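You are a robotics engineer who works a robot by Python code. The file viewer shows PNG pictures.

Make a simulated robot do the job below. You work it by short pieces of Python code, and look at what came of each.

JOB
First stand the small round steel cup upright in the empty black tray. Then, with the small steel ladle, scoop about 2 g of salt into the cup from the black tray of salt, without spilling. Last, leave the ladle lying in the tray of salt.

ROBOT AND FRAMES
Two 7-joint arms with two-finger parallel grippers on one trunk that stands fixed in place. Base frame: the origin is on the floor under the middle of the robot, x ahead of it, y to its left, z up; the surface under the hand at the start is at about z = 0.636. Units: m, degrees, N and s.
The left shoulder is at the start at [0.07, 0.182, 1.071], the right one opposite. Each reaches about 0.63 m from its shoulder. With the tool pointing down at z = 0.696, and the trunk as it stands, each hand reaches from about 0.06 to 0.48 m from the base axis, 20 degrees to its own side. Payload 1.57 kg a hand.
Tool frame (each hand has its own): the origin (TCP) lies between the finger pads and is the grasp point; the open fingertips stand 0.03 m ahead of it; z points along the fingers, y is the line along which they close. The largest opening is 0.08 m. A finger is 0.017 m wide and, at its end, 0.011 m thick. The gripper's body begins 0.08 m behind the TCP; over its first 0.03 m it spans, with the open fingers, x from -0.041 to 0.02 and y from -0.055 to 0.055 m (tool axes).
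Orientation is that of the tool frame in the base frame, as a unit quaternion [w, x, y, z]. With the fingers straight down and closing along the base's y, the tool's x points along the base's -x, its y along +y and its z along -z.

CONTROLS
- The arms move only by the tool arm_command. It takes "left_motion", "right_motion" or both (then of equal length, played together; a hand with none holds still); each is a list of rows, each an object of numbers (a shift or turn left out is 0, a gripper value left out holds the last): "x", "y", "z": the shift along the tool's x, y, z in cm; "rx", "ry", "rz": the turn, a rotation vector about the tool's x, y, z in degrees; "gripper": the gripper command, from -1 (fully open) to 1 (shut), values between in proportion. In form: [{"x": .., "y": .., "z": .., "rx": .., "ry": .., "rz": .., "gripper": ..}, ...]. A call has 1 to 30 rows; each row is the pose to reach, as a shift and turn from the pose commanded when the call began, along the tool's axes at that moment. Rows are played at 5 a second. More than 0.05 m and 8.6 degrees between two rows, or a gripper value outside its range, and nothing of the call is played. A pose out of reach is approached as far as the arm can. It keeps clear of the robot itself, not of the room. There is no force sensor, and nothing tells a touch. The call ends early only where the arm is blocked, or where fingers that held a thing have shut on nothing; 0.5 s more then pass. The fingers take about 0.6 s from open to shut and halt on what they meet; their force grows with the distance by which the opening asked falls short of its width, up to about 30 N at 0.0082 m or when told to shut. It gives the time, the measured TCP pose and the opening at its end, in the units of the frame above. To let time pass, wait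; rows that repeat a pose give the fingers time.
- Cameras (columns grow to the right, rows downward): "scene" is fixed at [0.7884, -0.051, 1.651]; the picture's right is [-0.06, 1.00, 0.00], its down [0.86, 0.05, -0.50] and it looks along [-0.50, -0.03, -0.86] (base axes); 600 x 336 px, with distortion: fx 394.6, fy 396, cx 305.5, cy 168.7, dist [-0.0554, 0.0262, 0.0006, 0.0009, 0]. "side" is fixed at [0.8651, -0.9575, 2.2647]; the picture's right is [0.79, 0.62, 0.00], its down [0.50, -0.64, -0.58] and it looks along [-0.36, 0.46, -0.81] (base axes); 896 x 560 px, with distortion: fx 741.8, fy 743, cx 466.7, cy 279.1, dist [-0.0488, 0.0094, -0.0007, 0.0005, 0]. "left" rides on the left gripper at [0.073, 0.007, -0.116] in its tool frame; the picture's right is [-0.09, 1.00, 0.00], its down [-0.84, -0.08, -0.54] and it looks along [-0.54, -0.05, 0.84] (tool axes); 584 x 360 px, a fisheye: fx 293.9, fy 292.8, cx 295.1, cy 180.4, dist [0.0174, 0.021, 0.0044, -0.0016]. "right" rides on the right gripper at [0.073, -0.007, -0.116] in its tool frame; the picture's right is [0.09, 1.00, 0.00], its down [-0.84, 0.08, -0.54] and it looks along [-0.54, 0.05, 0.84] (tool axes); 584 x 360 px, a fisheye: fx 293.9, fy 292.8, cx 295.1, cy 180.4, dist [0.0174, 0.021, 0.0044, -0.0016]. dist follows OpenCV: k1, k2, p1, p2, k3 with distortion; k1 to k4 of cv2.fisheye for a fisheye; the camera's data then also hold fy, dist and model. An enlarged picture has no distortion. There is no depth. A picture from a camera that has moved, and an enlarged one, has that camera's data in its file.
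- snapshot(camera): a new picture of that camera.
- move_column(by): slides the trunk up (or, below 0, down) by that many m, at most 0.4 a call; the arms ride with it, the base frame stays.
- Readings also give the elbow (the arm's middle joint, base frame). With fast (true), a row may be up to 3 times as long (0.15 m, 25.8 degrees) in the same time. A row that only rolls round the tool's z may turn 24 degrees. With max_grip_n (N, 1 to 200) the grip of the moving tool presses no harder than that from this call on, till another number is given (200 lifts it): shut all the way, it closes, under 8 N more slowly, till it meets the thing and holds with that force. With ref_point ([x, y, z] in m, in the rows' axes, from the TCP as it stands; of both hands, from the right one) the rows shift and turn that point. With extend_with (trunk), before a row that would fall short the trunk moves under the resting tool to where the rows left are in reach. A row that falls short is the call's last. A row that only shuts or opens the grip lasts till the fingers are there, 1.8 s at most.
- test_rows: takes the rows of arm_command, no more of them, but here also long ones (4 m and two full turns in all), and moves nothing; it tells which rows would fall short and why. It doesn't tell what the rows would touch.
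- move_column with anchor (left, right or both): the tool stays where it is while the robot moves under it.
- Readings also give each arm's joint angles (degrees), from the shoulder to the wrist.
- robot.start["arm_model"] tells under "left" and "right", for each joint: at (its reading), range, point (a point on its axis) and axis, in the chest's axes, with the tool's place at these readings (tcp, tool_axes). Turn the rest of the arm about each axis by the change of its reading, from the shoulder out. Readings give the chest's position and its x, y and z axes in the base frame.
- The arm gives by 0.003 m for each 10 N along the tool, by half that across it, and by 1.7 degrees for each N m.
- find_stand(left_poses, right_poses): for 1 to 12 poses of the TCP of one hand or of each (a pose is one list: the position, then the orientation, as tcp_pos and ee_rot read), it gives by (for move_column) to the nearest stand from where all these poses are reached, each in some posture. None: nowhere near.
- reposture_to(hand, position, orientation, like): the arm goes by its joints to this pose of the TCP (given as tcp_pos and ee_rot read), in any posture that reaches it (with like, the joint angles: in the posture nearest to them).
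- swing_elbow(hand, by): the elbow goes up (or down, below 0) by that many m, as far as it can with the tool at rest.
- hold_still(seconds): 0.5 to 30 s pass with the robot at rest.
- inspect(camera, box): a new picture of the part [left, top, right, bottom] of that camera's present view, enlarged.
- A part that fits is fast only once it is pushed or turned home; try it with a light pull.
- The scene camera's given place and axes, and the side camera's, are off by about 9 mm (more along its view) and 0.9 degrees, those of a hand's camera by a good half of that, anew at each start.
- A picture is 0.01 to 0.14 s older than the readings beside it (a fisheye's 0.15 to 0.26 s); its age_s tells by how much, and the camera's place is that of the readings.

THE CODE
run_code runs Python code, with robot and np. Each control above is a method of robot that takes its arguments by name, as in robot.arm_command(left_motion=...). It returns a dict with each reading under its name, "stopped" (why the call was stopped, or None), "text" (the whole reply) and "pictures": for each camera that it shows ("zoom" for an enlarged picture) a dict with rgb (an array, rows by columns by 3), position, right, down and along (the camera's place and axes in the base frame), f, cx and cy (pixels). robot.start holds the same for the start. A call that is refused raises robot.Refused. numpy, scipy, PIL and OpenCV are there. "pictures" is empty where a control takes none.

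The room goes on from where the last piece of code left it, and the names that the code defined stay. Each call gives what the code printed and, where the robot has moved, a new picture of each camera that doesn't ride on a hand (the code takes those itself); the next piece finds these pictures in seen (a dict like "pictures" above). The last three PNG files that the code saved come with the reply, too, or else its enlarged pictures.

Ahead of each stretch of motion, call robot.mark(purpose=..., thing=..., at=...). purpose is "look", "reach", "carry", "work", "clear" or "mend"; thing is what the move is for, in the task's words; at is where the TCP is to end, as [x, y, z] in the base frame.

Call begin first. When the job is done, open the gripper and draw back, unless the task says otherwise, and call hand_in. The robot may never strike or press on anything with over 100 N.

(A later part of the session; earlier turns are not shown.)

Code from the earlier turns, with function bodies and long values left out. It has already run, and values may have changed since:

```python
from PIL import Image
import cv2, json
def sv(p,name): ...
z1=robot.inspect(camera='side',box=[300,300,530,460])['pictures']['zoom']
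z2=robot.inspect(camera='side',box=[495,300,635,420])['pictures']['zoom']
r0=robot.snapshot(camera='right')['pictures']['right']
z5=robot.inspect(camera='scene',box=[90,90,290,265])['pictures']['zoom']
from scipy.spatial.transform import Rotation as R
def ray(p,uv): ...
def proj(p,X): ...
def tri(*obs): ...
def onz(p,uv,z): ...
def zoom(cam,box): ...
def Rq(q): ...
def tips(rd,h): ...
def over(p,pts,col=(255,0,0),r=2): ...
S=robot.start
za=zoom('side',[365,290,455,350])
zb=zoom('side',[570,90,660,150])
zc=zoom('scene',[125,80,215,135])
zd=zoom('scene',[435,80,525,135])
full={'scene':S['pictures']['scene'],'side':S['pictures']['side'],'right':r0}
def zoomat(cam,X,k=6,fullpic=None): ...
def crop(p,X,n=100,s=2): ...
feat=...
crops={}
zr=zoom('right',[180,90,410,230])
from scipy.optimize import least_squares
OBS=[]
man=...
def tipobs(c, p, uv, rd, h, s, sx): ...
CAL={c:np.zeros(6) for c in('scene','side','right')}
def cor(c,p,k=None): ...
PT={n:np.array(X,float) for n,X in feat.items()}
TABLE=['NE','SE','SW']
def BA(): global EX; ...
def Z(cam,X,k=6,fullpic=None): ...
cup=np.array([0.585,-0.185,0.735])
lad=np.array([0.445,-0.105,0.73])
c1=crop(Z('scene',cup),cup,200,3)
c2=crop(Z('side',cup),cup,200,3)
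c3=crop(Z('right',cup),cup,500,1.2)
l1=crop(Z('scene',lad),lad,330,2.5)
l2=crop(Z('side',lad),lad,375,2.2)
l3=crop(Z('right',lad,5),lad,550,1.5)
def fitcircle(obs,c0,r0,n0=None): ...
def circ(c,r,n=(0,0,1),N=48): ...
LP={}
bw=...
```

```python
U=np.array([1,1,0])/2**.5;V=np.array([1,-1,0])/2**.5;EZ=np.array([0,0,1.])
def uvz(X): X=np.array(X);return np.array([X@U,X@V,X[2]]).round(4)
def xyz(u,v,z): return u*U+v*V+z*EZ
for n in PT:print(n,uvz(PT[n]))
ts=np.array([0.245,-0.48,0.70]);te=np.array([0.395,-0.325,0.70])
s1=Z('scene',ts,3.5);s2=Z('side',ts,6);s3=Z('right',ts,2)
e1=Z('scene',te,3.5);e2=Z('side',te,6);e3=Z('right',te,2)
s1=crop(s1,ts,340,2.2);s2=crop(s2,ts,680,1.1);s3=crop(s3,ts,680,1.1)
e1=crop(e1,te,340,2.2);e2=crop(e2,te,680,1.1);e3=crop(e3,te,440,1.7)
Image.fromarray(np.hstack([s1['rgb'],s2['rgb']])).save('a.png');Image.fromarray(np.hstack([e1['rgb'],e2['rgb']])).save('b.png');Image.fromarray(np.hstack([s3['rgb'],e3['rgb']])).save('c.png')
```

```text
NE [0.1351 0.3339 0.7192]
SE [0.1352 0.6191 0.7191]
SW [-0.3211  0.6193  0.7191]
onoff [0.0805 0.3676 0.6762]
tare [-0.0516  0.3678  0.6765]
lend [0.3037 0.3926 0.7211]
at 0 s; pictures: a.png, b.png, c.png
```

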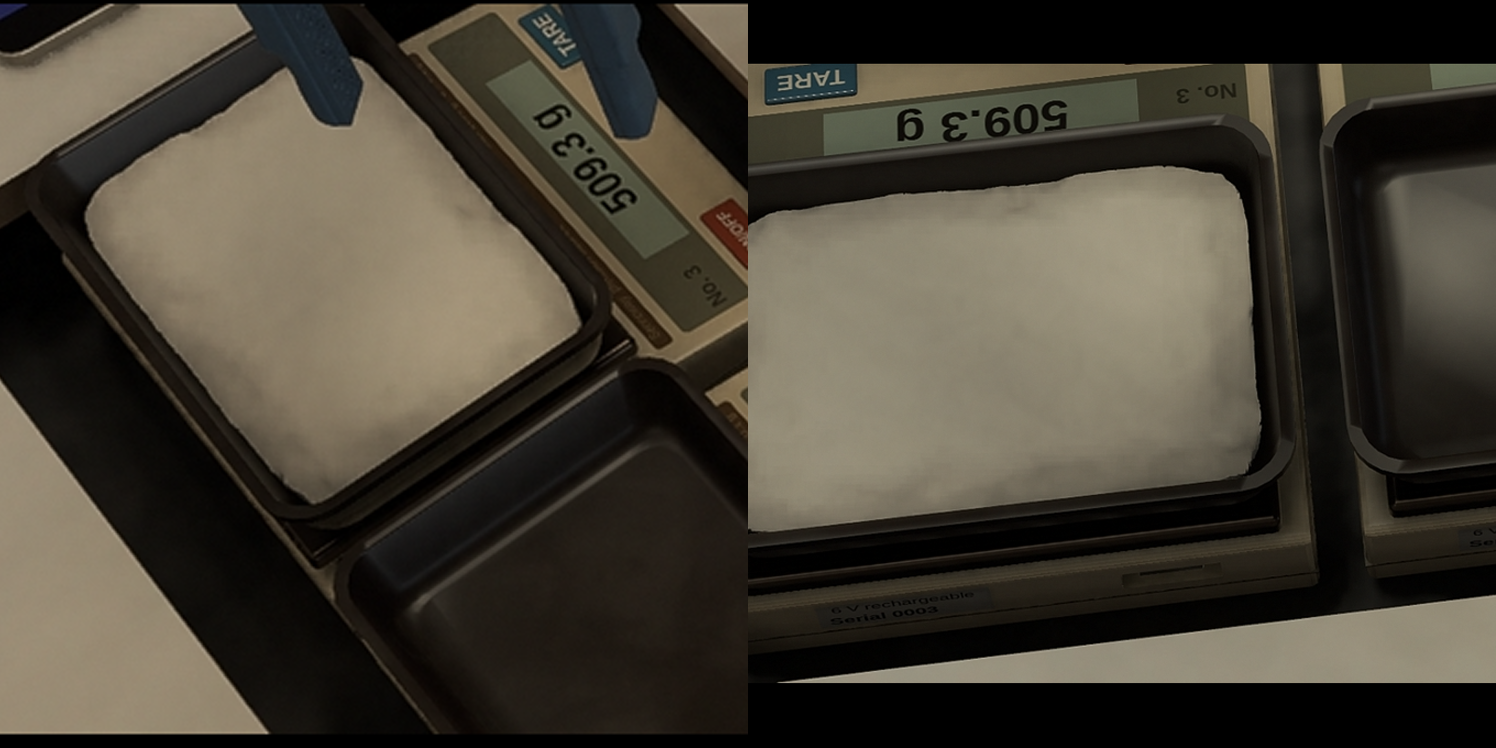

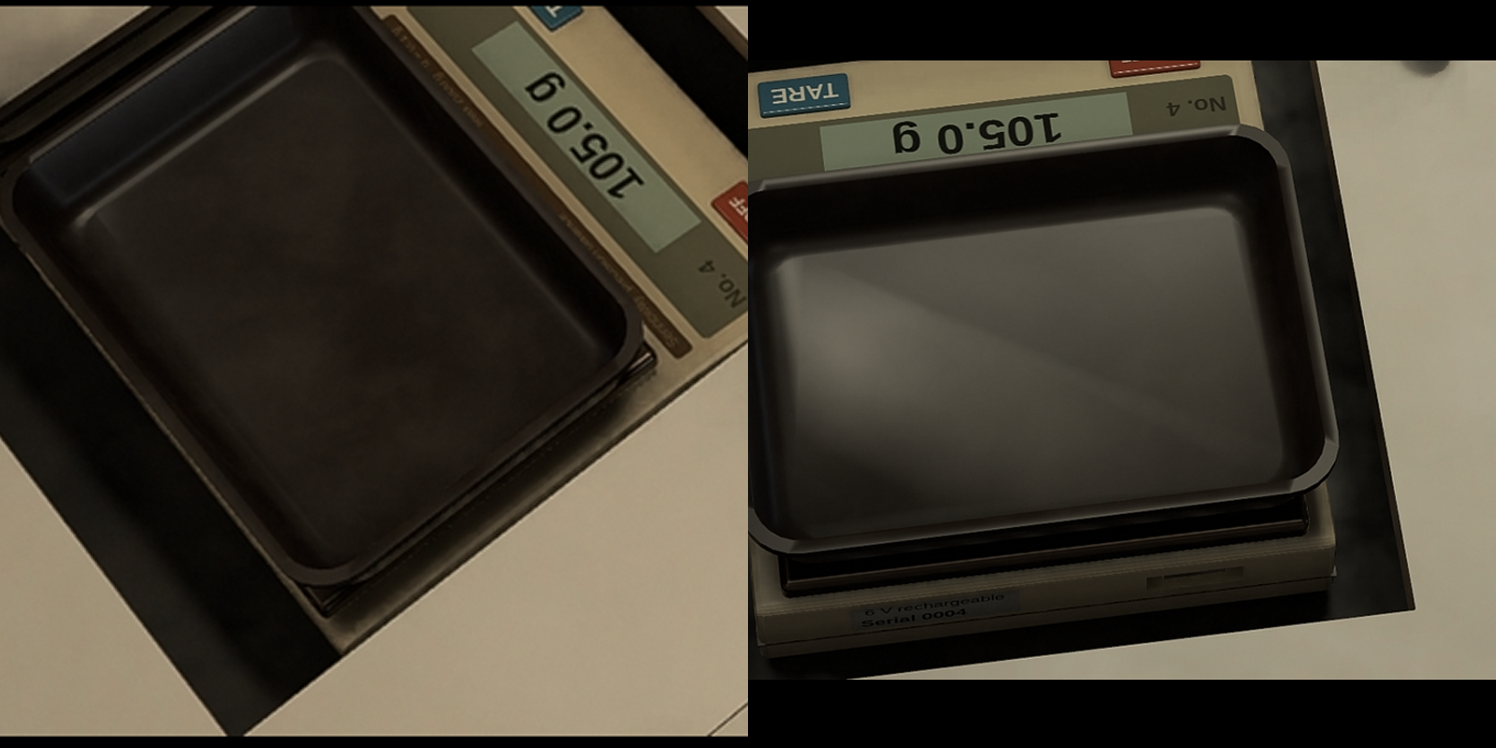

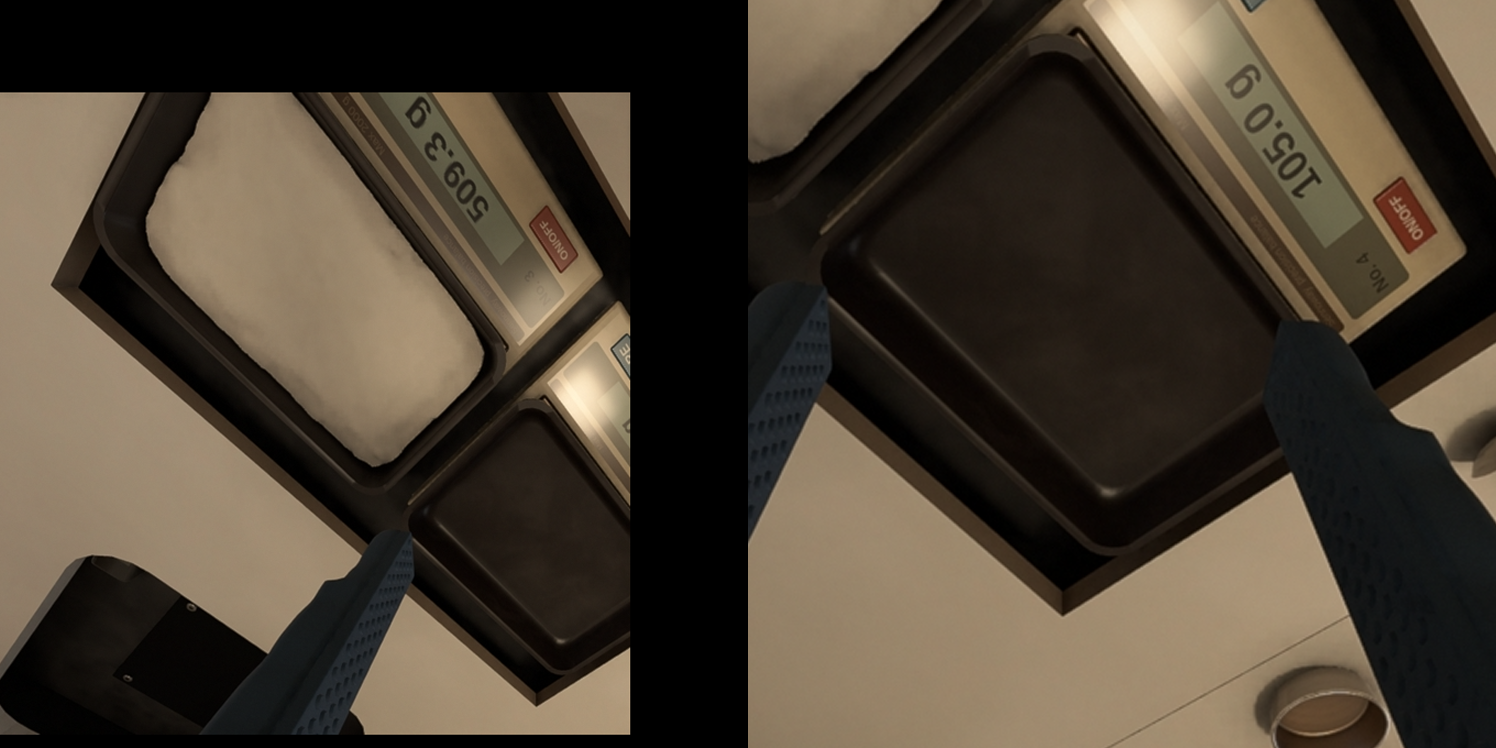

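```python
def T(*o):
    X,e=tri(*o);return uvz(X),e
print('empty rim NE',T((e1,(641,322)),(e2,(1276-748,137))))
print('empty rim SE',T((e1,(318,586)),(e2,(1328-748,479)),(e3,(1115-748,556))))
print('empty rim NW',T((s1,(655,357)),(s2,(1333-748,112)),(e3,(1060-748,35))))
print('empty floor NW',T((e1,(322,56)),(e2,(782-748,262)),(e3,(1060-748,80))))
print('empty floor SW',T((e1,(80,222)),(e3,(862-748,262))))
print('pan NE',T((e1,(657,358)),(e3,(1300-748,310))))
print('pan SE top',T((e1,(322,604)),(e2,(1307-748,521))))
print('pan SE bot',T((e1,(325,616)),(e2,(1307-748,535))))
print('salt NE',T((s1,(580,322)),(s2,(1230-748,178)),(s3,(484,355))))
print('salt SE',T((s1,(315,503)),(s2,(1251-748,467)),(s3,(375,467))))
print('salt SW',T((s1,(85,212)),(s3,(146,228))))
print('salt dimple',T((s1,(463,211)),(s2,(1017-748,205)),(s3,(390,252))))
print('salt rim NE',T((s1,(612,305)),(s2,(1260-748,125)),(s3,(506,360))))
print('salt rim SE',T((s1,(300,520)),(s2,(1285-748,473)),(s3,(375,490))))
def ortho(p,z,u0,u1,v0,v1,s=3000,g=0.02,gam=1):
    us=np.arange(u0,u1,1/s);vs=np.arange(v0,v1,1/s);uu,vv=np.meshgrid(us,vs)
    X=uu[...,None]*U+vv[...,None]*V+z*EZ
    Q=proj(p,X.reshape(-1,3)).reshape(len(vs),len(us),2).astype(np.float32)
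    im=cv2.remap(np.ascontiguousarray(p['rgb']),Q[...,0],Q[...,1],cv2.INTER_CUBIC)
    im=(255*(im/255.)**gam).astype(np.uint8)
    if g:
        for u in np.arange(np.ceil(u0/g)*g,u1,g):
            cv2.putText(im,'%d'%round(u*1000),(int((u-u0)*s)-12,10),0,0.35,(0,255,255))
            for v in np.arange(np.ceil(v0/g)*g,v1,g): cv2.circle(im,(int((u-u0)*s),int((v-v0)*s)),1,(0,255,255),-1)
        for v in np.arange(np.ceil(v0/g)*g,v1,g): cv2.putText(im,'%d'%round(v*1000),(0,int((v-v0)*s)+4),0,0.35,(0,255,255))
    return im
A=[cor('scene',z5),cor('side',z1),cor('right',r0)]
Image.fromarray(np.vstack([ortho(p,0.719,-0.34,0.15,0.39,0.62,2200,gam=0.6) for p in A])).save('a.png')
Image.fromarray(np.vstack([ortho(p,0.69,-0.34,0.15,0.39,0.62,2200,gam=0.6) for p in A])).save('b.png')
```

```text
empty rim NE (array([0.1126, 0.4362, 0.7326]), [0.0033, 0.0033])
empty rim SE (array([0.1136, 0.5694, 0.7266]), [0.0008, 0.0021, 0.0022])
empty rim NW (array([-0.0832,  0.4348,  0.7283]), [0.0004, 0.0005, 0.0005])
empty floor NW (array([-0.0679,  0.4494,  0.7011]), [0.0017, 0.0017, 0.0018])
empty floor SW (array([-0.068 ,  0.5567,  0.7069]), [0.0024, 0.0024])
pan NE (array([0.0946, 0.4278, 0.6654]), [0.0018, 0.0018])
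pan SE top (array([0.1057, 0.5713, 0.696 ]), [0.0008, 0.0008])
pan SE bot (array([0.1059, 0.5726, 0.6871]), [0.0007, 0.0007])
salt NE (array([-0.1237,  0.4453,  0.712 ]), [0.0017, 0.002, 0.0005])
salt SE (array([-0.1242,  0.559 ,  0.7111]), [0.0007, 0.0006, 0.0006])
salt SW (array([-0.308 ,  0.5579,  0.6964]), [0.0002, 0.0002])
salt dimple (array([-0.1982,  0.4498,  0.7134]), [0.0011, 0.0008, 0.0012])
salt rim NE (array([-0.1115,  0.4347,  0.7279]), [0.0013, 0.0021, 0.001])
salt rim SE (array([-0.113 ,  0.5675,  0.7228]), [0.001, 0.0013, 0.0007])
at 0 s; pictures: a.png, b.png
```

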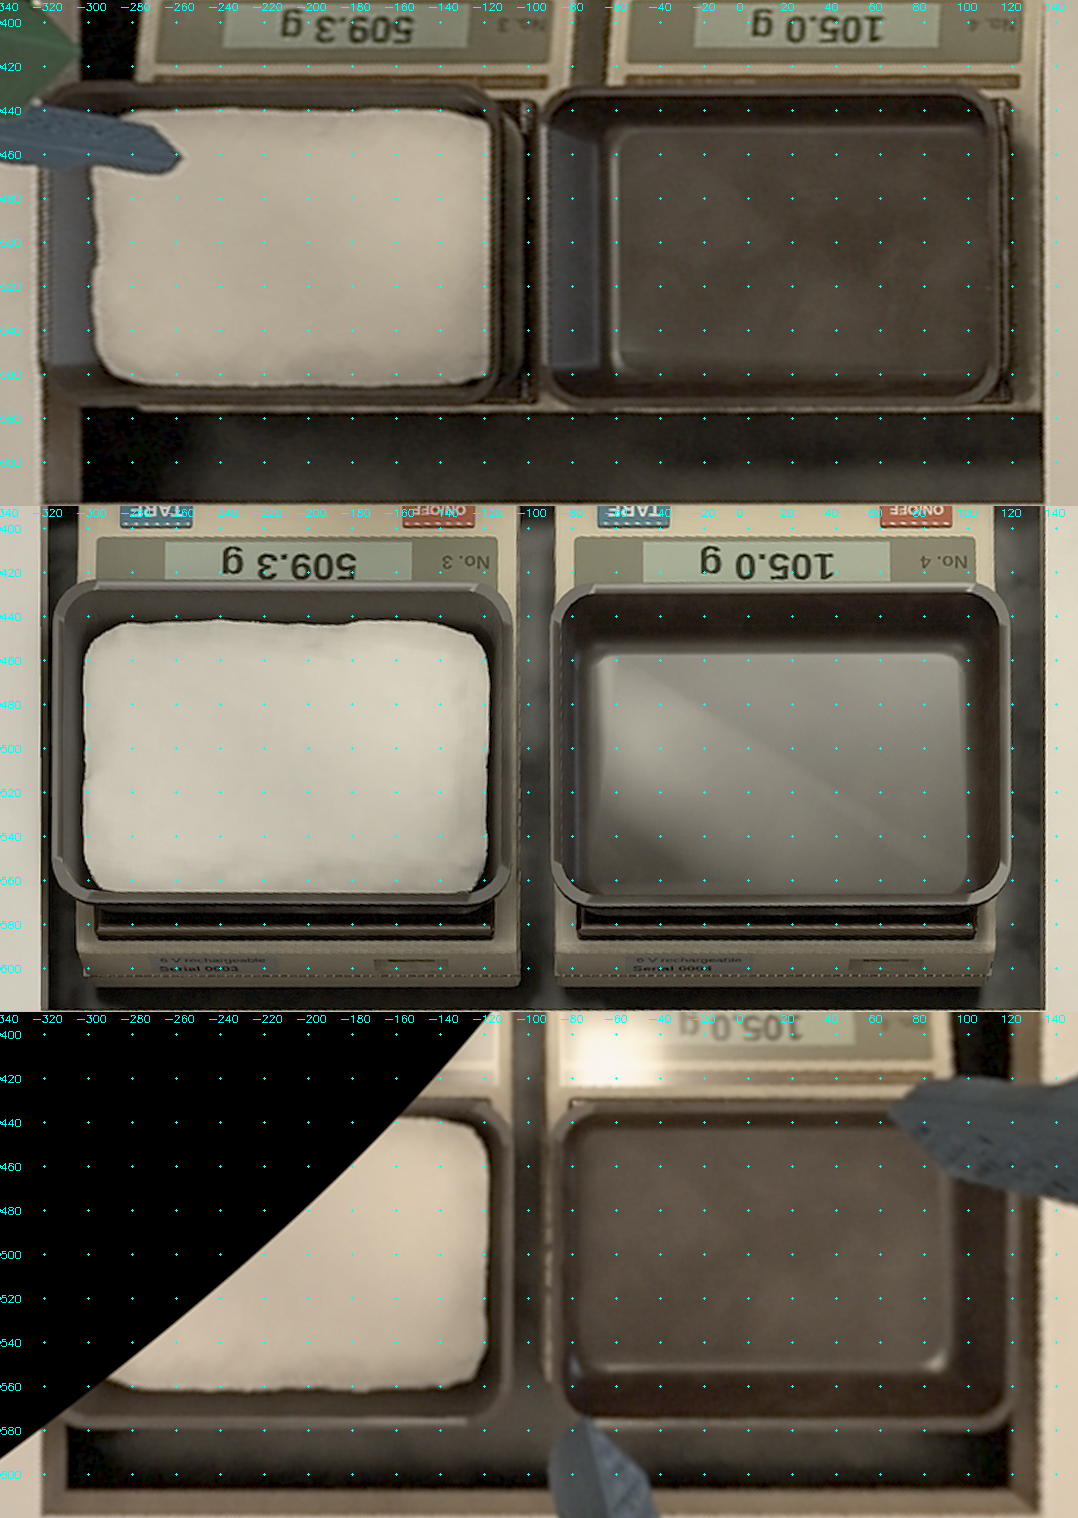

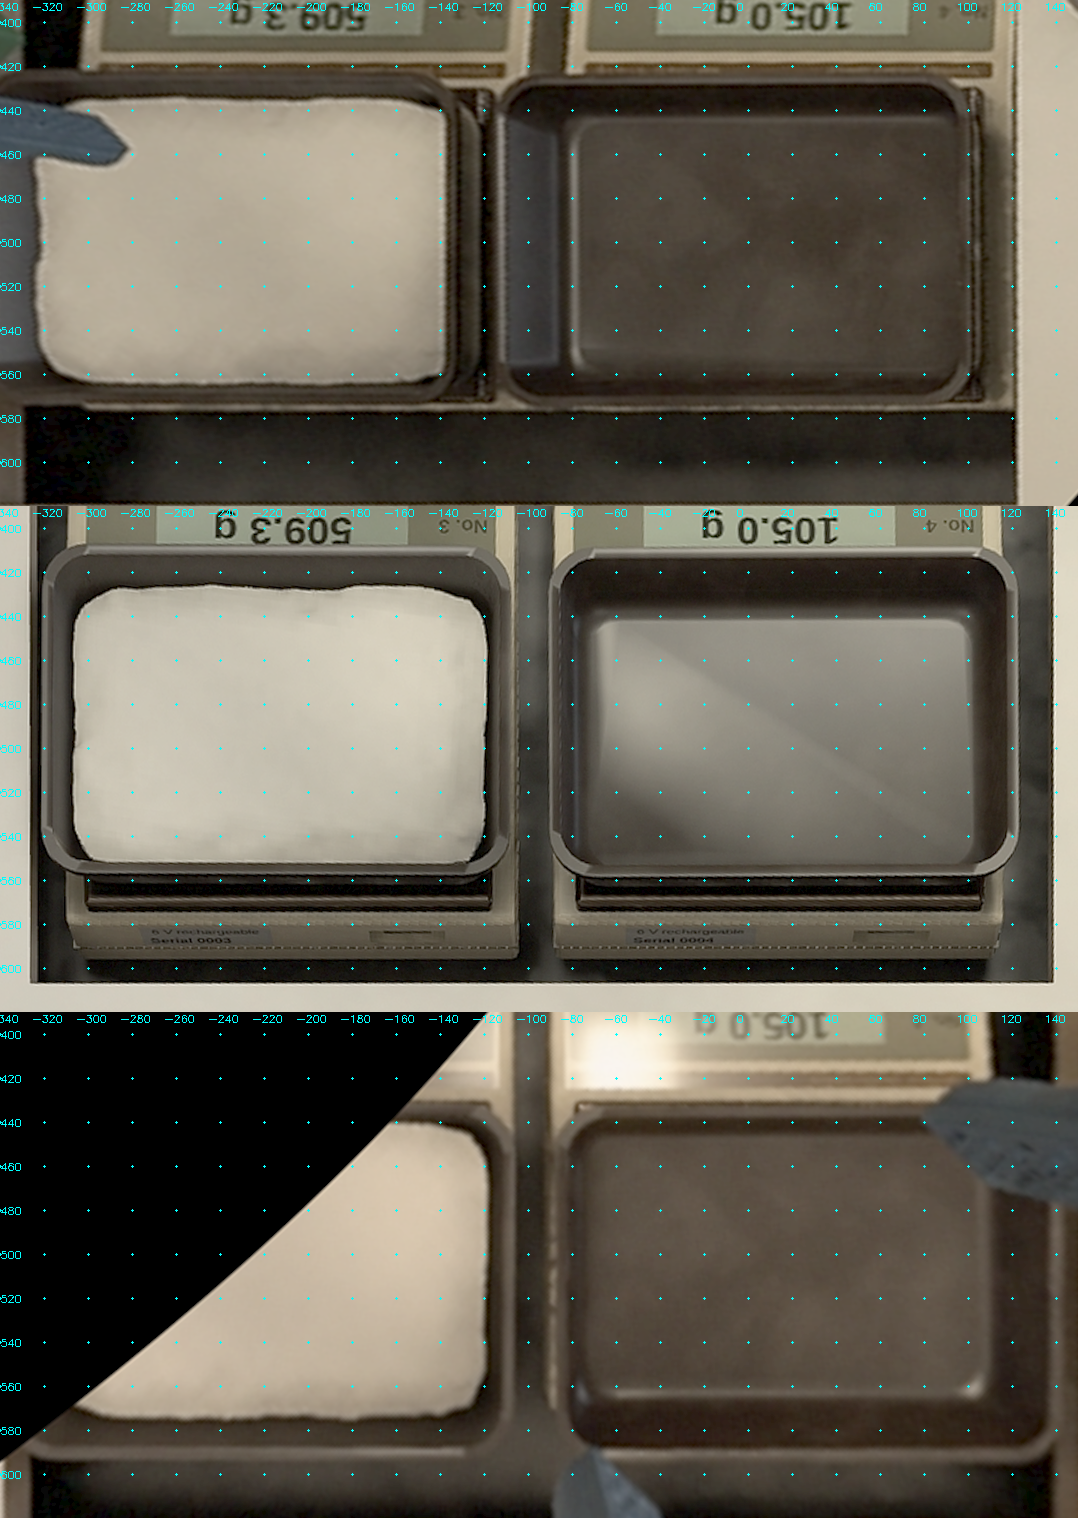

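```python
def Rz(a): return R.from_euler('z',a,degrees=True).as_matrix()
def Rax(ax,a): ax=np.array(ax,float);return R.from_rotvec(ax/np.linalg.norm(ax)*np.radians(a)).as_matrix()
R0=np.diag([-1.,1,-1])
def ori(head,tilt): return Rz(head)@Rax([0,1,0],-tilt)@R0   # fingers lean towards 'head'
def quat(M): q=R.from_matrix(M).as_quat();return [q[3],q[0],q[1],q[2]]
def pl(P,M): return [float(x) for x in list(P)+quat(M)]
AM=S['arm_model']['right']
def FK(q,chest=None):
    chest=np.array(S['chest position']) if chest is None else np.array(chest)
    M=np.eye(3);t=np.zeros(3);pts=[]
    for i in range(7):
        p=np.array(AM['point'][i]);pts.append(M@p+t)
        Ri=Rax(AM['axis'][i],q[i]-AM['at'][i]);t=t+M@(p-Ri@p);M=M@Ri
    C=np.array(S['chest axes']).T
    return C@(M@AM['tcp']+t)+chest,C@M@np.array(AM['tool_axes']).T,np.array(pts)@C.T+chest
print(FK(S['right_joint angles'])[:2])
for e in (2,10,20,30,40,144):
    q=list(AM['at']);q[3]=e;p=FK(q)[2];print(e,np.linalg.norm(p[5]-p[1]))
CUP=np.array([0.5886,-0.1873,0.7398])
Mc=ori(0,40);Pc=CUP-Mc[:,2]*0.016
CUP2=xyz(0.005,0.5015,0.7398-0.022);Pc2=CUP2-Mc[:,2]*0.016
H=43.3;hd=Rz(H)[:,0];B0=np.array([0.4016,-0.1485,0.7382])
def lgrasp(s,al):
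    M=ori(H,-al);tip=B0+hd*s;tip[2]=0.7215;return tip-M[:,2]*0.03,M
print('cup',robot.find_stand(right_poses=[pl(Pc,Mc)])['text'])
print('cup2',robot.find_stand(right_poses=[pl(Pc2,Mc)])['text'])
for s,al in[(0.06,0),(0.06,5),(0.06,10),(0.07,0),(0.07,5),(0.08,0)]:
    P,M=lgrasp(s,al);w=P-0.21*M[:,2];print(s,al,np.linalg.norm(w[:2]-[0.071,-0.182]),robot.find_stand(right_poses=[pl(P,M)])['text'])
print('memo',onz(cor('side',z2),(692,331),0.75),onz(cor('side',z2),(716,501),0.719))
```

```text
(array([ 0.2763, -0.3658,  0.9517]), array([[-1.    ,  0.0018, -0.0001],
       [ 0.0018,  1.    , -0.0002],
       [ 0.0001, -0.0002, -1.    ]]))
2 0.4205946167971282
10 0.42219033499638936
20 0.42129706234989617
30 0.4172025080251125
40 0.40993798230430784
144 0.17314923354828676
cup by: -0.1
cup2 by: 0.0
0.06 0 0.38163831125889985 by: -0.1
0.06 5 0.3995273271368171 by: -0.1
0.06 10 0.4175585299189429 by: None
0.07 0 0.39015296024845914 by: -0.1
0.07 5 0.4081812887239797 by: None
0.08 0 0.3987365849288557 by: -0.1
memo [ 0.6439 -0.1051  0.75  ] [ 0.6965 -0.1605  0.719 ]
at 0 s; pictures: scene, side
```

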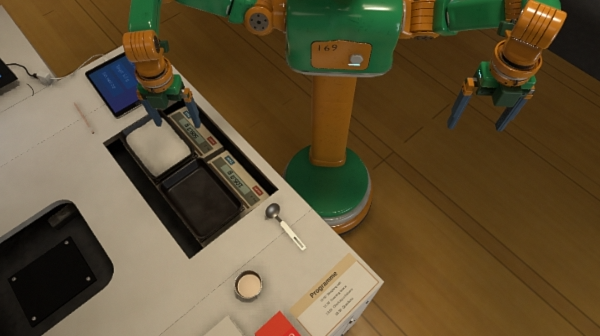

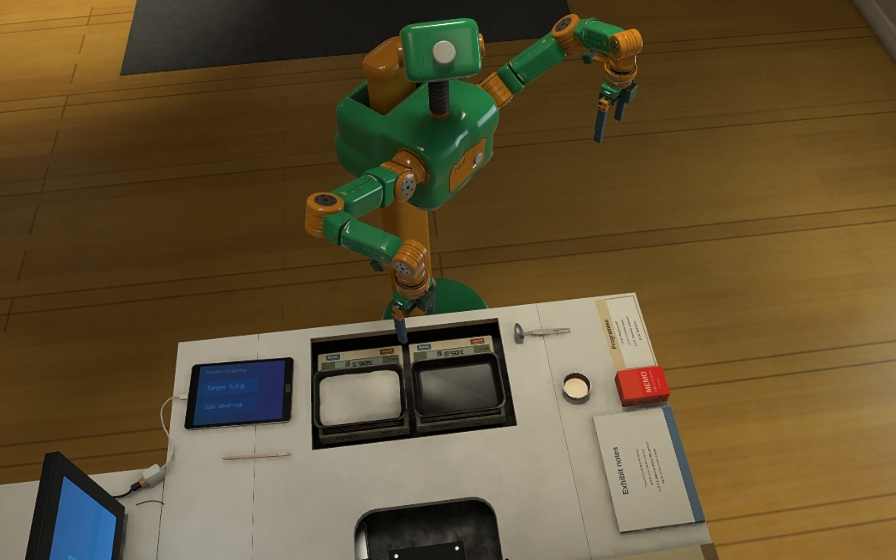

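```python
from scipy.spatial.transform import Slerp, RotationSpline
from scipy.interpolate import CubicSpline, PchipInterpolator
RNG=np.array(AM['range']);MID=RNG.mean(1);HALF=(RNG[:,1]-RNG[:,0])/2
def IK(P,M,q0,chest,w=0.3):
    def res(q):
        p,m,_=FK(q,chest)
        return np.r_[(p-P)*3000,R.from_matrix(m@M.T).as_rotvec()*600,(q-q0)*0.02,w*((q-MID)/HALF)**3]
    s=least_squares(res,np.clip(q0,RNG[:,0]+.1,RNG[:,1]-.1),bounds=(RNG[:,0],RNG[:,1]),max_nfev=30)
    return s.x,np.linalg.norm(s.fun[:3])/3
def simpath(ws,q0,chest,n=5):
    q=np.array(q0,float);P0,M0,_=FK(q,chest)
    for name,P,M in ws:
        sl=Slerp([0,1],R.from_matrix([M0,M]));mx=0
        for t in np.linspace(0,1,n+1)[1:]:
            q,e=IK(P0+(P-P0)*t,sl(t).as_matrix(),q,chest);mx=max(mx,e)
        pts=FK(q,chest)[2];print(name,q.round(0),'err %.1f'%mx,'elbow',uvz(pts[3]),'wrist',uvz(pts[5]),'cam z %.3f'%(P+M@[0.073,-0.007,-0.116])[2])
        P0,M0=P,M
    return q
N0=np.array([0.6213,0.5483,0.5598]);N0=hd*np.hypot(*N0[:2])+EZ*N0[2];N0/=np.linalg.norm(N0)
L0=np.cross(EZ,hd);MB0=np.stack([np.cross(L0,N0),L0,N0],1)   # bowl frame: x to neck, y lateral, z normal
Pg,Mg=lgrasp(0.063,4)
def setgrasp(Pg,Mg,B=B0,MB=MB0):
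    global tB,RB
    tB=Mg.T@(B-Pg);RB=Mg.T@MB
def tool(B,MB): M=MB@RB.T;return B-M@tB,M
def bowl(head,tilt,az):  # lip at azimuth az (base heading) goes down by tilt
    return Rax(Rz(az)[:,1],tilt)@Rz(head)
setgrasp(Pg,Mg);print(tB,RB)
ch=np.array(S['chest position'])-[0,0,0.11]
q=simpath([('cup',Pc,Mc),('cup2',Pc2,Mc),('up',Pc2+[0,0,0.07],Mc),('lad',Pg,Mg)],S['right_joint angles'],ch)
SA=xyz(-0.21,0.50,0.72);PO=xyz(0.005,0.50,0.75)
for h in(0,-25,-45):
    print('head',h)
    simpath([('lift',Pg+[-0.02,-0.02,0.06],Mg),('salt-',*tool(SA,bowl(h,40,h-90))),('lvl',*tool(SA+[0,0,.03],bowl(h,0,0))),('salt+',*tool(SA,bowl(h,40,h+90))),('cup',*tool(PO,bowl(h,0,0))),('pour+',*tool(PO,bowl(h,65,h+90))),('pour-',*tool(PO,bowl(h,65,h-90))),('lay',*tool(xyz(-0.26,0.5,0.733),MB0))],q,ch)
```

```text
[0.064  0.     0.0177] [[-0.6162  0.     -0.7876]
 [ 0.      1.      0.    ]
 [ 0.7876 -0.     -0.6162]]
cup [-66. 147.  38.  83.  72. -25.  68.] err 32.8 elbow [-0.0259  0.3828  1.0227] wrist [0.141  0.4405 0.923 ] cam z 0.794
cup2 [-59.  66.  48. 126.  58. -49.  22.] err 0.0 elbow [-0.2638  0.2841  0.91  ] wrist [-0.0977  0.3988  0.891 ] cam z 0.772
up [-48.  65.  60. 129.  71. -69.  18.] err 0.0 elbow [-0.2583  0.2896  0.9024] wrist [-0.0977  0.3988  0.961 ] cam z 0.842
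lad [-66. 147.  57.  91. 110. -63.   6.] err 44.4 elbow [-0.0228  0.3801  1.0288] wrist [0.1717 0.3879 0.9718] cam z 0.872
head 0
lift [-66. 147.  69.  86. 110. -82.   5.] err 24.0 elbow [-0.022   0.3783  1.0331] wrist [0.1803 0.3888 1.0224] cam z 0.932
salt- [ -25.   74.   48.   12.  124. -100.  -62.] err 15.2 elbow [-0.2334  0.3273  0.9164] wrist [-0.3767  0.4647  0.875 ] cam z 0.773
lvl [-48.  42.  87.  93.  97. -80. -45.] err 2.5 elbow [-0.2703  0.218   0.8627] wrist [-0.3089  0.4011  0.9408] cam z 0.825
salt+ [-40.   9.  73. 130.  64. -56. -66.] err 0.0 elbow [-0.2097  0.1253  0.7938] wrist [-0.2221  0.3144  0.8662] cam z 0.782
cup [ -6.  39.  41. 128.  54. -86.  -0.] err 0.0 elbow [-0.1838  0.285   0.8008] wrist [-0.0939  0.4011  0.9408] cam z 0.825
pour+ [ -8.  35. -22. 137. -41. -84.  -4.] err 2.2 elbow [-0.1658  0.2575  0.7761] wrist [0.0284 0.2788 0.8306] cam z 0.788
pour- [ 13.  44.  49.  55.  92. -96. -13.] err 0.0 elbow [-0.1622  0.328   0.824 ] wrist [-0.2162  0.5234  0.8306] cam z 0.775
lay [ -17.   66.   47.   85.   58. -115.  -69.] err 0.0 elbow [-0.229   0.3187  0.8849] wrist [-0.1802  0.5024  0.9557] cam z 0.867
head -25
lift [-66. 147.  69.  86. 110. -82.   5.] err 24.0 elbow [-0.022   0.3783  1.0331] wrist [0.1803 0.3888 1.0224] cam z 0.932
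salt- [-42.  47.  81.  59. 109. -80. -31.] err 0.0 elbow [-0.2624  0.2407  0.8593] wrist [-0.3731  0.4105  0.8662] cam z 0.773
lvl [-49.  34.  85. 116.  74. -69. -10.] err 0.0 elbow [-0.2657  0.1886  0.8475] wrist [-0.2578  0.3686  0.9408] cam z 0.825
salt+ [-39.  17.  51. 140.  10. -63. -11.] err 0.0 elbow [-0.2192  0.1528  0.795 ] wrist [-0.1426  0.3266  0.8662] cam z 0.782
cup [   6.   29.   27.  138.   19. -101.   18.] err 0.0 elbow [-0.1315  0.2867  0.7778] wrist [-0.0429  0.3686  0.9408] cam z 0.825
pour+ [  21.   27.  -38.  113.  -45. -111.    4.] err 0.0 elbow [-0.0765  0.3019  0.7796] wrist [0.1196 0.3094 0.8306] cam z 0.788
pour- [  1.  19.  68.  98.  77. -85.   9.] err 0.0 elbow [-0.1337  0.251   0.7616] wrist [-0.2053  0.4277  0.8306] cam z 0.775
lay [ -26.   69.   50.   85.   64. -111.  -67.] err 0.0 elbow [-0.2367  0.3165  0.8975] wrist [-0.1802  0.5024  0.9557] cam z 0.867
head -45
lift [-66. 147.  69.  86. 110. -82.   5.] err 24.0 elbow [-0.022   0.3783  1.0331] wrist [0.1803 0.3888 1.0224] cam z 0.932
salt- [-43.  28.  83.  91.  94. -62.  -5.] err 0.0 elbow [-0.2514  0.1786  0.8264] wrist [-0.3326  0.3601  0.8662] cam z 0.773
lvl [-48.  34.  79. 128.  49. -73.  21.] err 0.0 elbow [-0.2631  0.1902  0.8436] wrist [-0.21    0.3601  0.9408] cam z 0.825
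salt+ [-40.  46.  32. 134.  -6. -92.  32.] err 0.0 elbow [-0.2504  0.2421  0.8408] wrist [-0.0874  0.3601  0.8662] cam z 0.782
cup [  12.   40.    5.  136.    5. -111.   48.] err 0.0 elbow [-0.1395  0.3194  0.8044] wrist [0.005  0.3601 0.9408] cam z 0.825
pour+ [  33.   13.  -31.   85.  -53. -114.    8.] err 0.0 elbow [-0.0116  0.2999  0.7909] wrist [0.1779 0.3601 0.8306] cam z 0.788
pour- [ -2.  -0.  70. 123.  62. -74.  20.] err 0.0 elbow [-0.0914  0.1941  0.7427] wrist [-0.1679  0.3601  0.8306] cam z 0.775
lay [ -32.   70.   52.   85.   67. -108.  -65.] err 0.0 elbow [-0.2407  0.3154  0.9057] wrist [-0.1802  0.5024  0.9557] cam z 0.867
at 0 s; pictures: none, as the robot has not moved
```

```python
cur={'P':np.array(S['right_tcp_pos']),'M':Rq(S['right_ee_rot'])}
def mkrows(poses,P0=None,M0=None,grip=None):
    P0=cur['P'] if P0 is None else P0;M0=cur['M'] if M0 is None else M0;rows=[]
    for i,(P,M) in enumerate(poses):
        d=M0.T@(P-P0)*100;r=np.degrees(R.from_matrix(M0.T@M).as_rotvec())
        row=dict(zip(('x','y','z','rx','ry','rz'),map(float,np.r_[d,r])))
        if grip is not None:
            g=grip[i] if hasattr(grip,'__len__') else grip
            if g is not None:row['gripper']=float(g)
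        rows.append(row)
    return rows
for dz in(0.06,0.09):
  for h in(-20,-40):
    seq=[(Pc+[-0.05,0,0.06],Mc),(Pc,Mc),(Pc+[-0.02,0,0.04],Mc),(Pc2+[0,0,0.05],Mc),(Pc2,Mc),(Pc2+[0,0,0.07],Mc),(Pg+[0,0,0.05],Mg),(Pg,Mg),(Pg+[-0.02,-0.02,0.06],Mg),
     tool(SA,bowl(h,40,h-90)),tool(SA+[0,0,.03],bowl(h,0,0)),tool(PO,bowl(h,0,0)),tool(PO,bowl(h,65,h-90)),tool(PO,bowl(h,0,0)),tool(SA+[0,0,.03],bowl(h,0,0)),tool(xyz(-0.26,0.5,0.733),MB0)]
    t=robot.test_rows(right_motion=mkrows([(P+[0,0,dz],M) for P,M in seq]));print(dz,h,t['text'])
print(t.keys())
```

```text
0.06 -20 right hand would fall short: row 2, 3, 7, 8, 9, 10 (row 2: joint 1, 2 at its end (1 is at the shoulder); short by 0.073 m and 0.0 degrees; another posture of the arm reaches the last pose; with extend_with the robot looks for a place from which the rows are in reach)
0.06 -40 right hand would fall short: row 2, 3, 7, 8, 9, 10 (row 2: joint 1, 2 at its end (1 is at the shoulder); short by 0.073 m and 0.0 degrees; another posture of the arm reaches the last pose; with extend_with the robot looks for a place from which the rows are in reach)
0.09 -20 right hand would fall short: row 2, 3, 7, 8, 9 (row 2: joint 1, 2 at its end (1 is at the shoulder); short by 0.056 m and 0.0 degrees; another posture of the arm reaches the last pose; with extend_with the robot looks for a place from which the rows are in reach)
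0.09 -40 right hand would fall short: row 2, 3, 7, 8, 9 (row 2: joint 1, 2 at its end (1 is at the shoulder); short by 0.056 m and 0.0 degrees; another posture of the arm reaches the last pose; with extend_with the robot looks for a place from which the rows are in reach)
dict_keys(['stopped', 'text', 'right hand would fall short', 'pictures'])
at 0 s; pictures: scene, side
```

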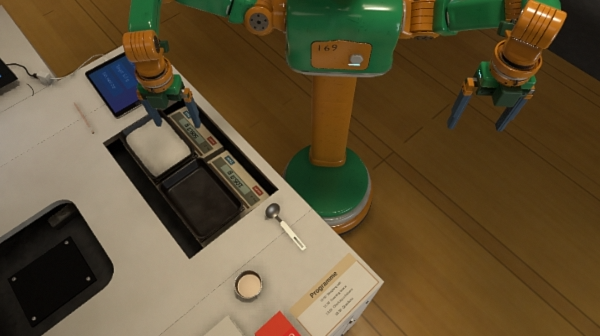

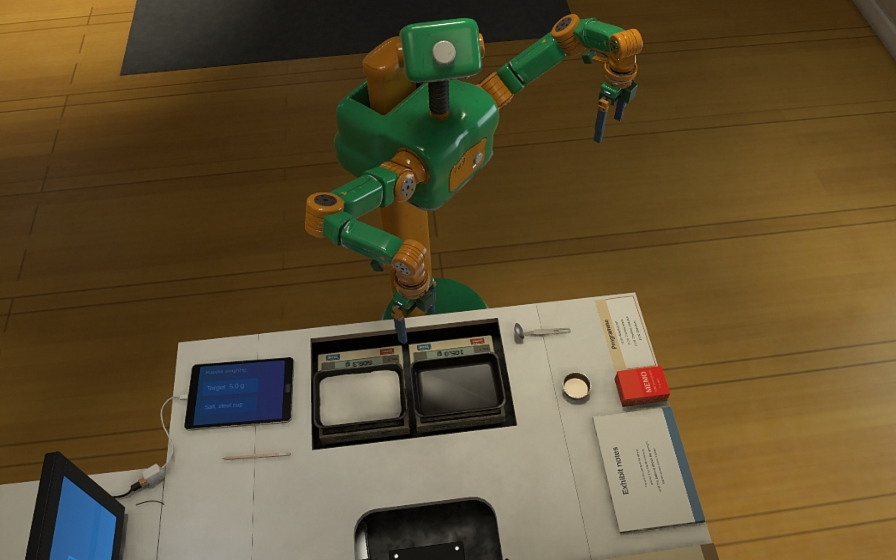

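```python
ch0=np.array(S['chest position']);DZ=0.07;ch=ch0-[0,0,DZ]
Ppre=Pc-Mc[:,2]*0.04+[0,0,DZ]
qs=np.array(S['right_joint angles'])
for q0 in([40,20,-20,70,20,-70,0],[60,35,-50,70,50,-70,0],[85,40,-80,70,70,-60,0]):
    q,e=IK(Ppre,Mc,np.array(q0,float),ch0);print('pre',q.round(0),e,FK(q)[2][3])
    print(np.array([FK(qs+(q-qs)*t)[0] for t in np.linspace(0,1,7)]).T)
    h=-30
    simpath([('cup',Pc,Mc),('cup2',Pc2,Mc),('up',Pc2+[0,0,0.07],Mc),('prelad',Pg+[0,0,.04],Mg),('lad',Pg,Mg),('lift',Pg+[-0.02,-0.02,0.05],Mg),('salt-',*tool(SA,bowl(h,40,h-90))),('lvl',*tool(SA+[0,0,.03],bowl(h,0,0))),('cup',*tool(PO,bowl(h,0,0))),('pour-',*tool(PO,bowl(h,65,h-90))),('lay',*tool(xyz(-0.26,0.5,0.733),MB0))],q,ch)
```

```text
pre [ 45.  15. -18.  80.  15. -80.  14.] 0.00036651250101817735 [ 0.2358 -0.2299  0.9345]
[[ 0.2763  0.3203  0.3679  0.4181  0.4686  0.5152  0.5526]
 [-0.3658 -0.3837 -0.3838 -0.3637 -0.3227 -0.2626 -0.1873]
 [ 0.9517  0.918   0.8837  0.8541  0.8354  0.8335  0.8527]]
cup [ 49.  12. -20.  62.  15. -67.  12.] err 0.0 elbow [0.0193 0.3296 0.8752] wrist [0.1811 0.446  0.913 ] cam z 0.794
cup2 [-22.  34.  33. 121.  48. -71.  -6.] err 0.0 elbow [-0.2066  0.2377  0.8333] wrist [-0.0977  0.3988  0.891 ] cam z 0.772
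up [-19.  44.  41. 128.  57. -85.   3.] err 0.0 elbow [-0.2149  0.2707  0.8562] wrist [-0.0977  0.3988  0.961 ] cam z 0.842
prelad [  78.    8.  -60.   51.   62. -107.   -7.] err 0.0 elbow [0.0655 0.3407 0.9657] wrist [0.2587 0.3914 1.0009] cam z 0.912
lad [  74.    9.  -65.   49.   63. -100.   -8.] err 0.0 elbow [0.0632 0.3386 0.9501] wrist [0.2587 0.3914 0.9609] cam z 0.872
lift [  78.   19.  -65.   67.   71. -109.   -0.] err 0.0 elbow [0.0343 0.3641 0.9672] wrist [0.2305 0.3914 1.0109] cam z 0.922
salt- [-19.  39.  90.  61.  80. -89. -32.] err 0.0 elbow [-0.2237  0.2513  0.8539] wrist [-0.3647  0.3967  0.8662] cam z 0.773
lvl [-24.  24.  80. 117.  56. -81. -18.] err 0.0 elbow [-0.2074  0.2027  0.8255] wrist [-0.2462  0.3649  0.9408] cam z 0.825
cup [  1.  18.  24. 135.   6. -92.  15.] err 0.0 elbow [-0.1146  0.2492  0.7966] wrist [-0.0312  0.3649  0.9408] cam z 0.825
pour- [ -1.  11.  69.  97.  75. -79.   2.] err 0.0 elbow [-0.1199  0.2268  0.7912] wrist [-0.1982  0.4096  0.8306] cam z 0.775
lay [ -26.   65.   43.   84.   62. -103.  -67.] err 0.0 elbow [-0.2367  0.31    0.9251] wrist [-0.1802  0.5024  0.9557] cam z 0.867
pre [ 55.  30. -46.  80.  34. -72.  33.] 0.000607400415571659 [ 0.2412 -0.2779  0.9714]
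[[ 0.2763  0.3106  0.351   0.3984  0.4511  0.5047  0.5526]
 [-0.3658 -0.3842 -0.3837 -0.3625 -0.3212 -0.262  -0.1873]
 [ 0.9517  0.9144  0.8755  0.8428  0.8243  0.8263  0.8527]]
cup [ 57.  24. -48.  62.  33. -61.  28.] err 0.0 elbow [-0.0017  0.3587  0.9016] wrist [0.181 0.446 0.913] cam z 0.794
cup2 [ 22. 102. -65. 121.  21. -21.  75.] err 0.0 elbow [-0.2326  0.3326  1.0272] wrist [-0.0977  0.3988  0.8909] cam z 0.772
up [ 13. 120. -49. 128.  42. -15.  68.] err 0.0 elbow [-0.2235  0.3137  1.0954] wrist [-0.0977  0.3988  0.9609] cam z 0.842
prelad [-66. 147.  57.  91. 110. -63.   6.] err 44.4 elbow [-0.0228  0.3801  1.0688] wrist [0.1717 0.3879 1.0118] cam z 0.912
lad [-66. 147.  49.  95. 109. -53.   7.] err 54.2 elbow [-0.0238  0.3812  1.0662] wrist [0.1603 0.3878 0.9813] cam z 0.872
lift [-66. 147.  58.  90. 110. -69.   5.] err 48.3 elbow [-0.0227  0.3798  1.0693] wrist [0.1734 0.3888 1.0181] cam z 0.922
salt- [-41.  41.  74.  61. 110. -71. -34.] err 0.0 elbow [-0.2573  0.2255  0.8833] wrist [-0.3647  0.3967  0.8662] cam z 0.773
lvl [-49.  29.  75. 117.  65. -59.  -6.] err 0.0 elbow [-0.2598  0.1725  0.8781] wrist [-0.2462  0.3649  0.9408] cam z 0.825
cup [ -8.  40.  17. 135.  14. -87.  40.] err 0.0 elbow [-0.1829  0.2794  0.8367] wrist [-0.0312  0.3649  0.9408] cam z 0.825
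pour- [-16.  19.  57.  97.  89. -62.   4.] err 0.0 elbow [-0.1707  0.2104  0.8048] wrist [-0.1982  0.4096  0.8306] cam z 0.775
lay [-37.  69.  46.  84.  69. -97. -64.] err 0.0 elbow [-0.2438  0.3103  0.9426] wrist [-0.1802  0.5024  0.9557] cam z 0.867
pre [ 72.  38. -77.  80.  48. -60.  48.] 0.000991206875681871 [ 0.249  -0.2998  1.0205]
[[ 0.2763  0.3056  0.3436  0.391   0.445   0.501   0.5526]
 [-0.3658 -0.3825 -0.3777 -0.3517 -0.3084 -0.2526 -0.1873]
 [ 0.9517  0.9095  0.8661  0.8318  0.8152  0.8217  0.8527]]
cup [ 70.  30. -77.  62.  49. -52.  41.] err 0.0 elbow [-0.0079  0.377   0.9388] wrist [0.181  0.446  0.9129] cam z 0.794
cup2 [ 49. 100. -87. 121.  31. -23.  62.] err 0.0 elbow [-0.2415  0.3249  1.0135] wrist [-0.0977  0.3988  0.8909] cam z 0.772
up [ 44. 111. -68. 128.  61. -29.  41.] err 0.0 elbow [-0.2526  0.3028  1.05  ] wrist [-0.0977  0.3988  0.9609] cam z 0.842
prelad [ 85.  11. -78.  51.  79. -99.  -5.] err 0.0 elbow [0.0613 0.3475 0.9863] wrist [0.2587 0.3914 1.0009] cam z 0.912
lad [ 80.  11. -81.  49.  78. -93.  -5.] err 0.0 elbow [0.0615 0.3448 0.9686] wrist [0.2587 0.3914 0.9609] cam z 0.872
lift [  86.   21.  -81.   67.   84. -100.    2.] err 0.0 elbow [0.0297 0.3696 0.9918] wrist [0.2304 0.3914 1.0109] cam z 0.922
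salt- [ 122.  134. -119.   61.  138.  -59.  -43.] err 0.0 elbow [-0.2778  0.2217  0.9208] wrist [-0.3647  0.3967  0.8662] cam z 0.773
lvl [  49.  134. -100.  117.  127.   10.  -22.] err 0.0 elbow [-0.2746  0.2268  1.0866] wrist [-0.2462  0.3649  0.9408] cam z 0.825
cup [-35. 147. -30. 134. 164.  51.  -3.] err 11.1 elbow [-0.0867  0.3517  1.1361] wrist [-0.064   0.3723  0.9356] cam z 0.825
pour- [ -9. 101. -63.  97.  87.  57.  74.] err 0.0 elbow [-0.2231  0.3425  1.0203] wrist [-0.1982  0.4096  0.8306] cam z 0.775
lay [-44. 137. -49.  84.  12.  38.  66.] err 0.0 elbow [-0.1138  0.373   1.097 ] wrist [-0.1803  0.5024  0.9557] cam z 0.867
at 0 s; pictures: none, as the robot has not moved
```

```python
def upd(r,show=True):
    global rd
    rd=r;cur['P']=np.array(r['right_tcp_pos']);cur['M']=Rq(r['right_ee_rot'])
    if show:print('t',r['time_s'],'stop',r['stopped'],'P',cur['P'],'gap',r['right_finger_gap'],'q',r['right_joint angles'],'elbow',r['right_elbow'],'chest',r['chest position'])
def fl(P): return [float(x) for x in P]
robot.mark(purpose='reach',thing='small round steel cup',at=fl(Pc))
upd(robot.reposture_to(hand='right',position=fl(Ppre),orientation=fl(quat(Mc)),like=[48,20,-28,80,22,-78,20]))
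r1=robot.snapshot(camera='right')['pictures']['right'];full['right']=r1;rd1=rd
k=Z('right',CUP,3);kk1=k
Image.fromarray(over(k,np.vstack([circ([0.5886,-0.1873,0.7405],0.033),tips(rd,'right')]),r=1)).save('a.png');sv(r1,'b.png')
k=Z('side',cur['P']+[0.02,0,-0.05],4)
Image.fromarray(over(k,np.vstack([circ([0.5886,-0.1873,0.7405],0.033),tips(rd,'right')]),r=1)).save('c.png')
```

```text
t 3.4 stop None P [ 0.552  -0.1874  0.8531] gap 0.0801 q [46.6, 20.4, -26.1, 80.7, 21.6, -78.4, 21.1] elbow [0.2347, -0.2487, 0.9402] chest [0.0032, 0.0004, 1.0706]
at 3 s; pictures: scene, side, a.png, b.png, c.png
```

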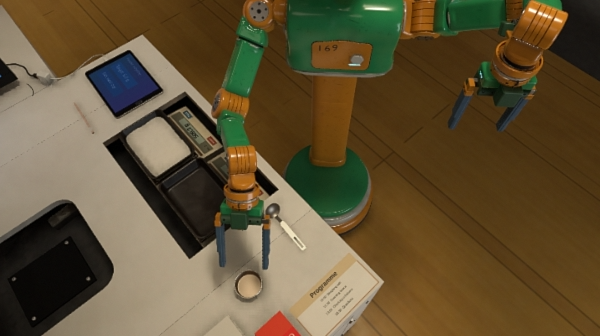

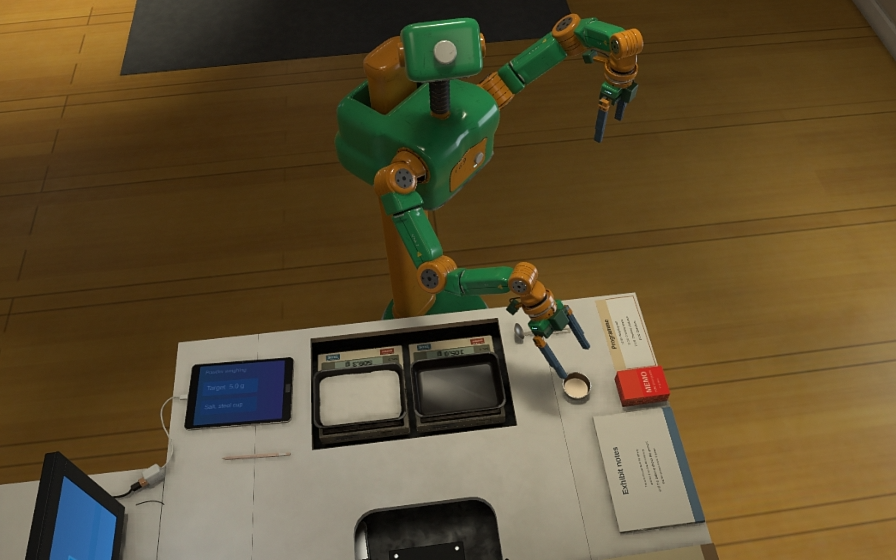

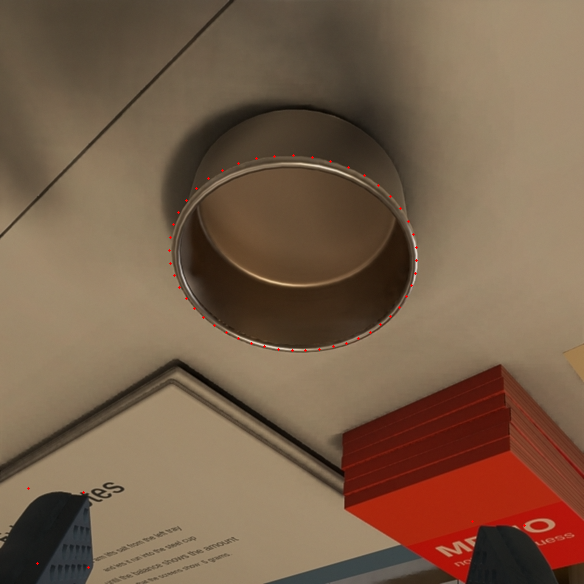

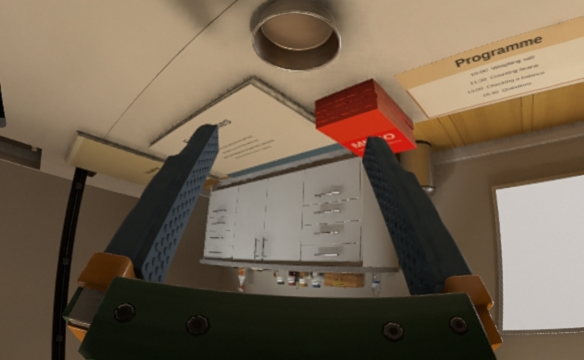

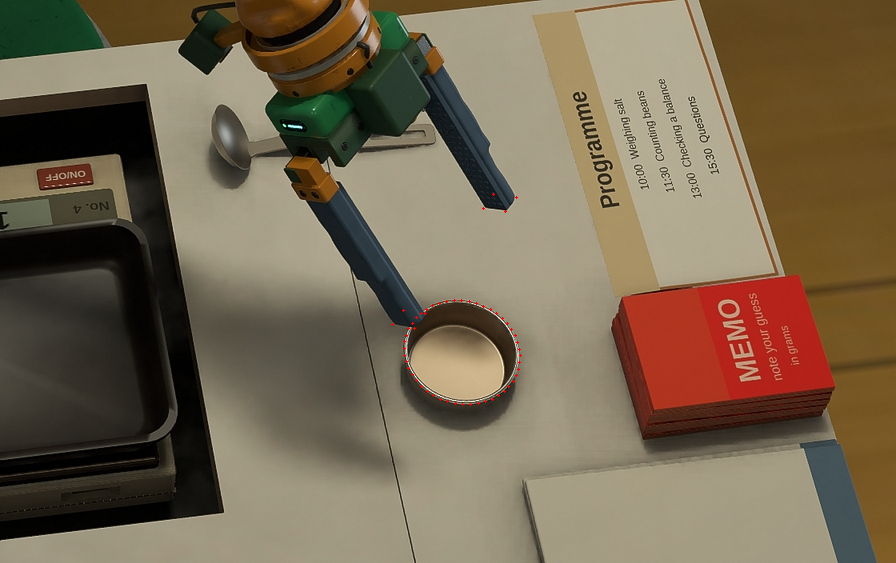

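```python
for dz in(0.07,):
  for h in(-20,-40):
    seq=[(Pc-Mc[:,2]*0.04,Mc),(Pc,Mc),(Pc+[-0.02,0,0.04],Mc),(Pc2+[0,0,0.05],Mc),(Pc2,Mc),(Pc2+[0,0,0.07],Mc),(Pg+[0,0,0.05],Mg),(Pg,Mg),(Pg+[-0.02,-0.02,0.06],Mg),
     tool(SA,bowl(h,40,h-90)),tool(SA+[0,0,.03],bowl(h,0,0)),tool(PO,bowl(h,0,0)),tool(PO,bowl(h,65,h-90)),tool(PO,bowl(h,0,0)),tool(SA+[0,0,.03],bowl(h,0,0)),tool(xyz(-0.26,0.5,0.733),MB0)]
    t=robot.test_rows(right_motion=mkrows([(P+[0,0,dz],M) for P,M in seq]));print(dz,h,t['text'])
def path(ws,v=0.18,w=35,nmin=4,start=None):
    # smooth path through waypoints [(P,M)], sampled at 5 Hz, eased at both ends
    ws=[start or (cur['P'],cur['M'])]+list(ws)
    Ps=np.array([a[0] for a in ws]);M0=ws[0][1]
    rv=np.array([R.from_matrix(M0.T@a[1]).as_rotvec() for a in ws])
    dt=np.maximum(np.linalg.norm(np.diff(Ps,axis=0),axis=1)/v,np.degrees(np.linalg.norm(np.diff(rv,axis=0),axis=1))/w)+0.08
    ts=np.r_[0,np.cumsum(dt)];fp=PchipInterpolator(ts,Ps);fr=PchipInterpolator(ts,rv)
    n=max(nmin,int(np.ceil(ts[-1]*5))+2)
    while True:
        wt=np.minimum(1,np.minimum(np.arange(n)+0.7,n-np.arange(n)-0.4)/2.5);s=np.cumsum(wt)/wt.sum()*ts[-1]
        out=[(fp(t),M0@R.from_rotvec(fr(t)).as_matrix()) for t in s];al=[ws[0]]+out
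        if all(np.linalg.norm(a[0]-b[0])<0.048 and np.degrees(R.from_matrix(a[1].T@b[1]).magnitude())<8.3 for a,b in zip(al,al[1:])):return out
        n+=1
def play(poses,grip=None,show=True,**kw):
    r=robot.arm_command(right_motion=mkrows(poses,grip=grip),**kw);upd(r,show)
    P,M=poses[-1];e=(cur['P']-P)*1000;a=np.degrees(R.from_matrix(cur['M']@M.T).as_rotvec())
    if show:print('rows',len(poses),'err mm',e.round(1),'deg',a.round(2))
    cur['Pm'],cur['Mm']=cur['P'],cur['M']
    if r['stopped'] is None and np.linalg.norm(e)<4: cur['P'],cur['M']=P,M
    else: print(r['text'])
    return r
def gcmd(gap): return 1-2*gap/0.08
```

```text
0.07 -20 every row is in reach
0.07 -40 every row is in reach
at 3 s; pictures: scene, side
```

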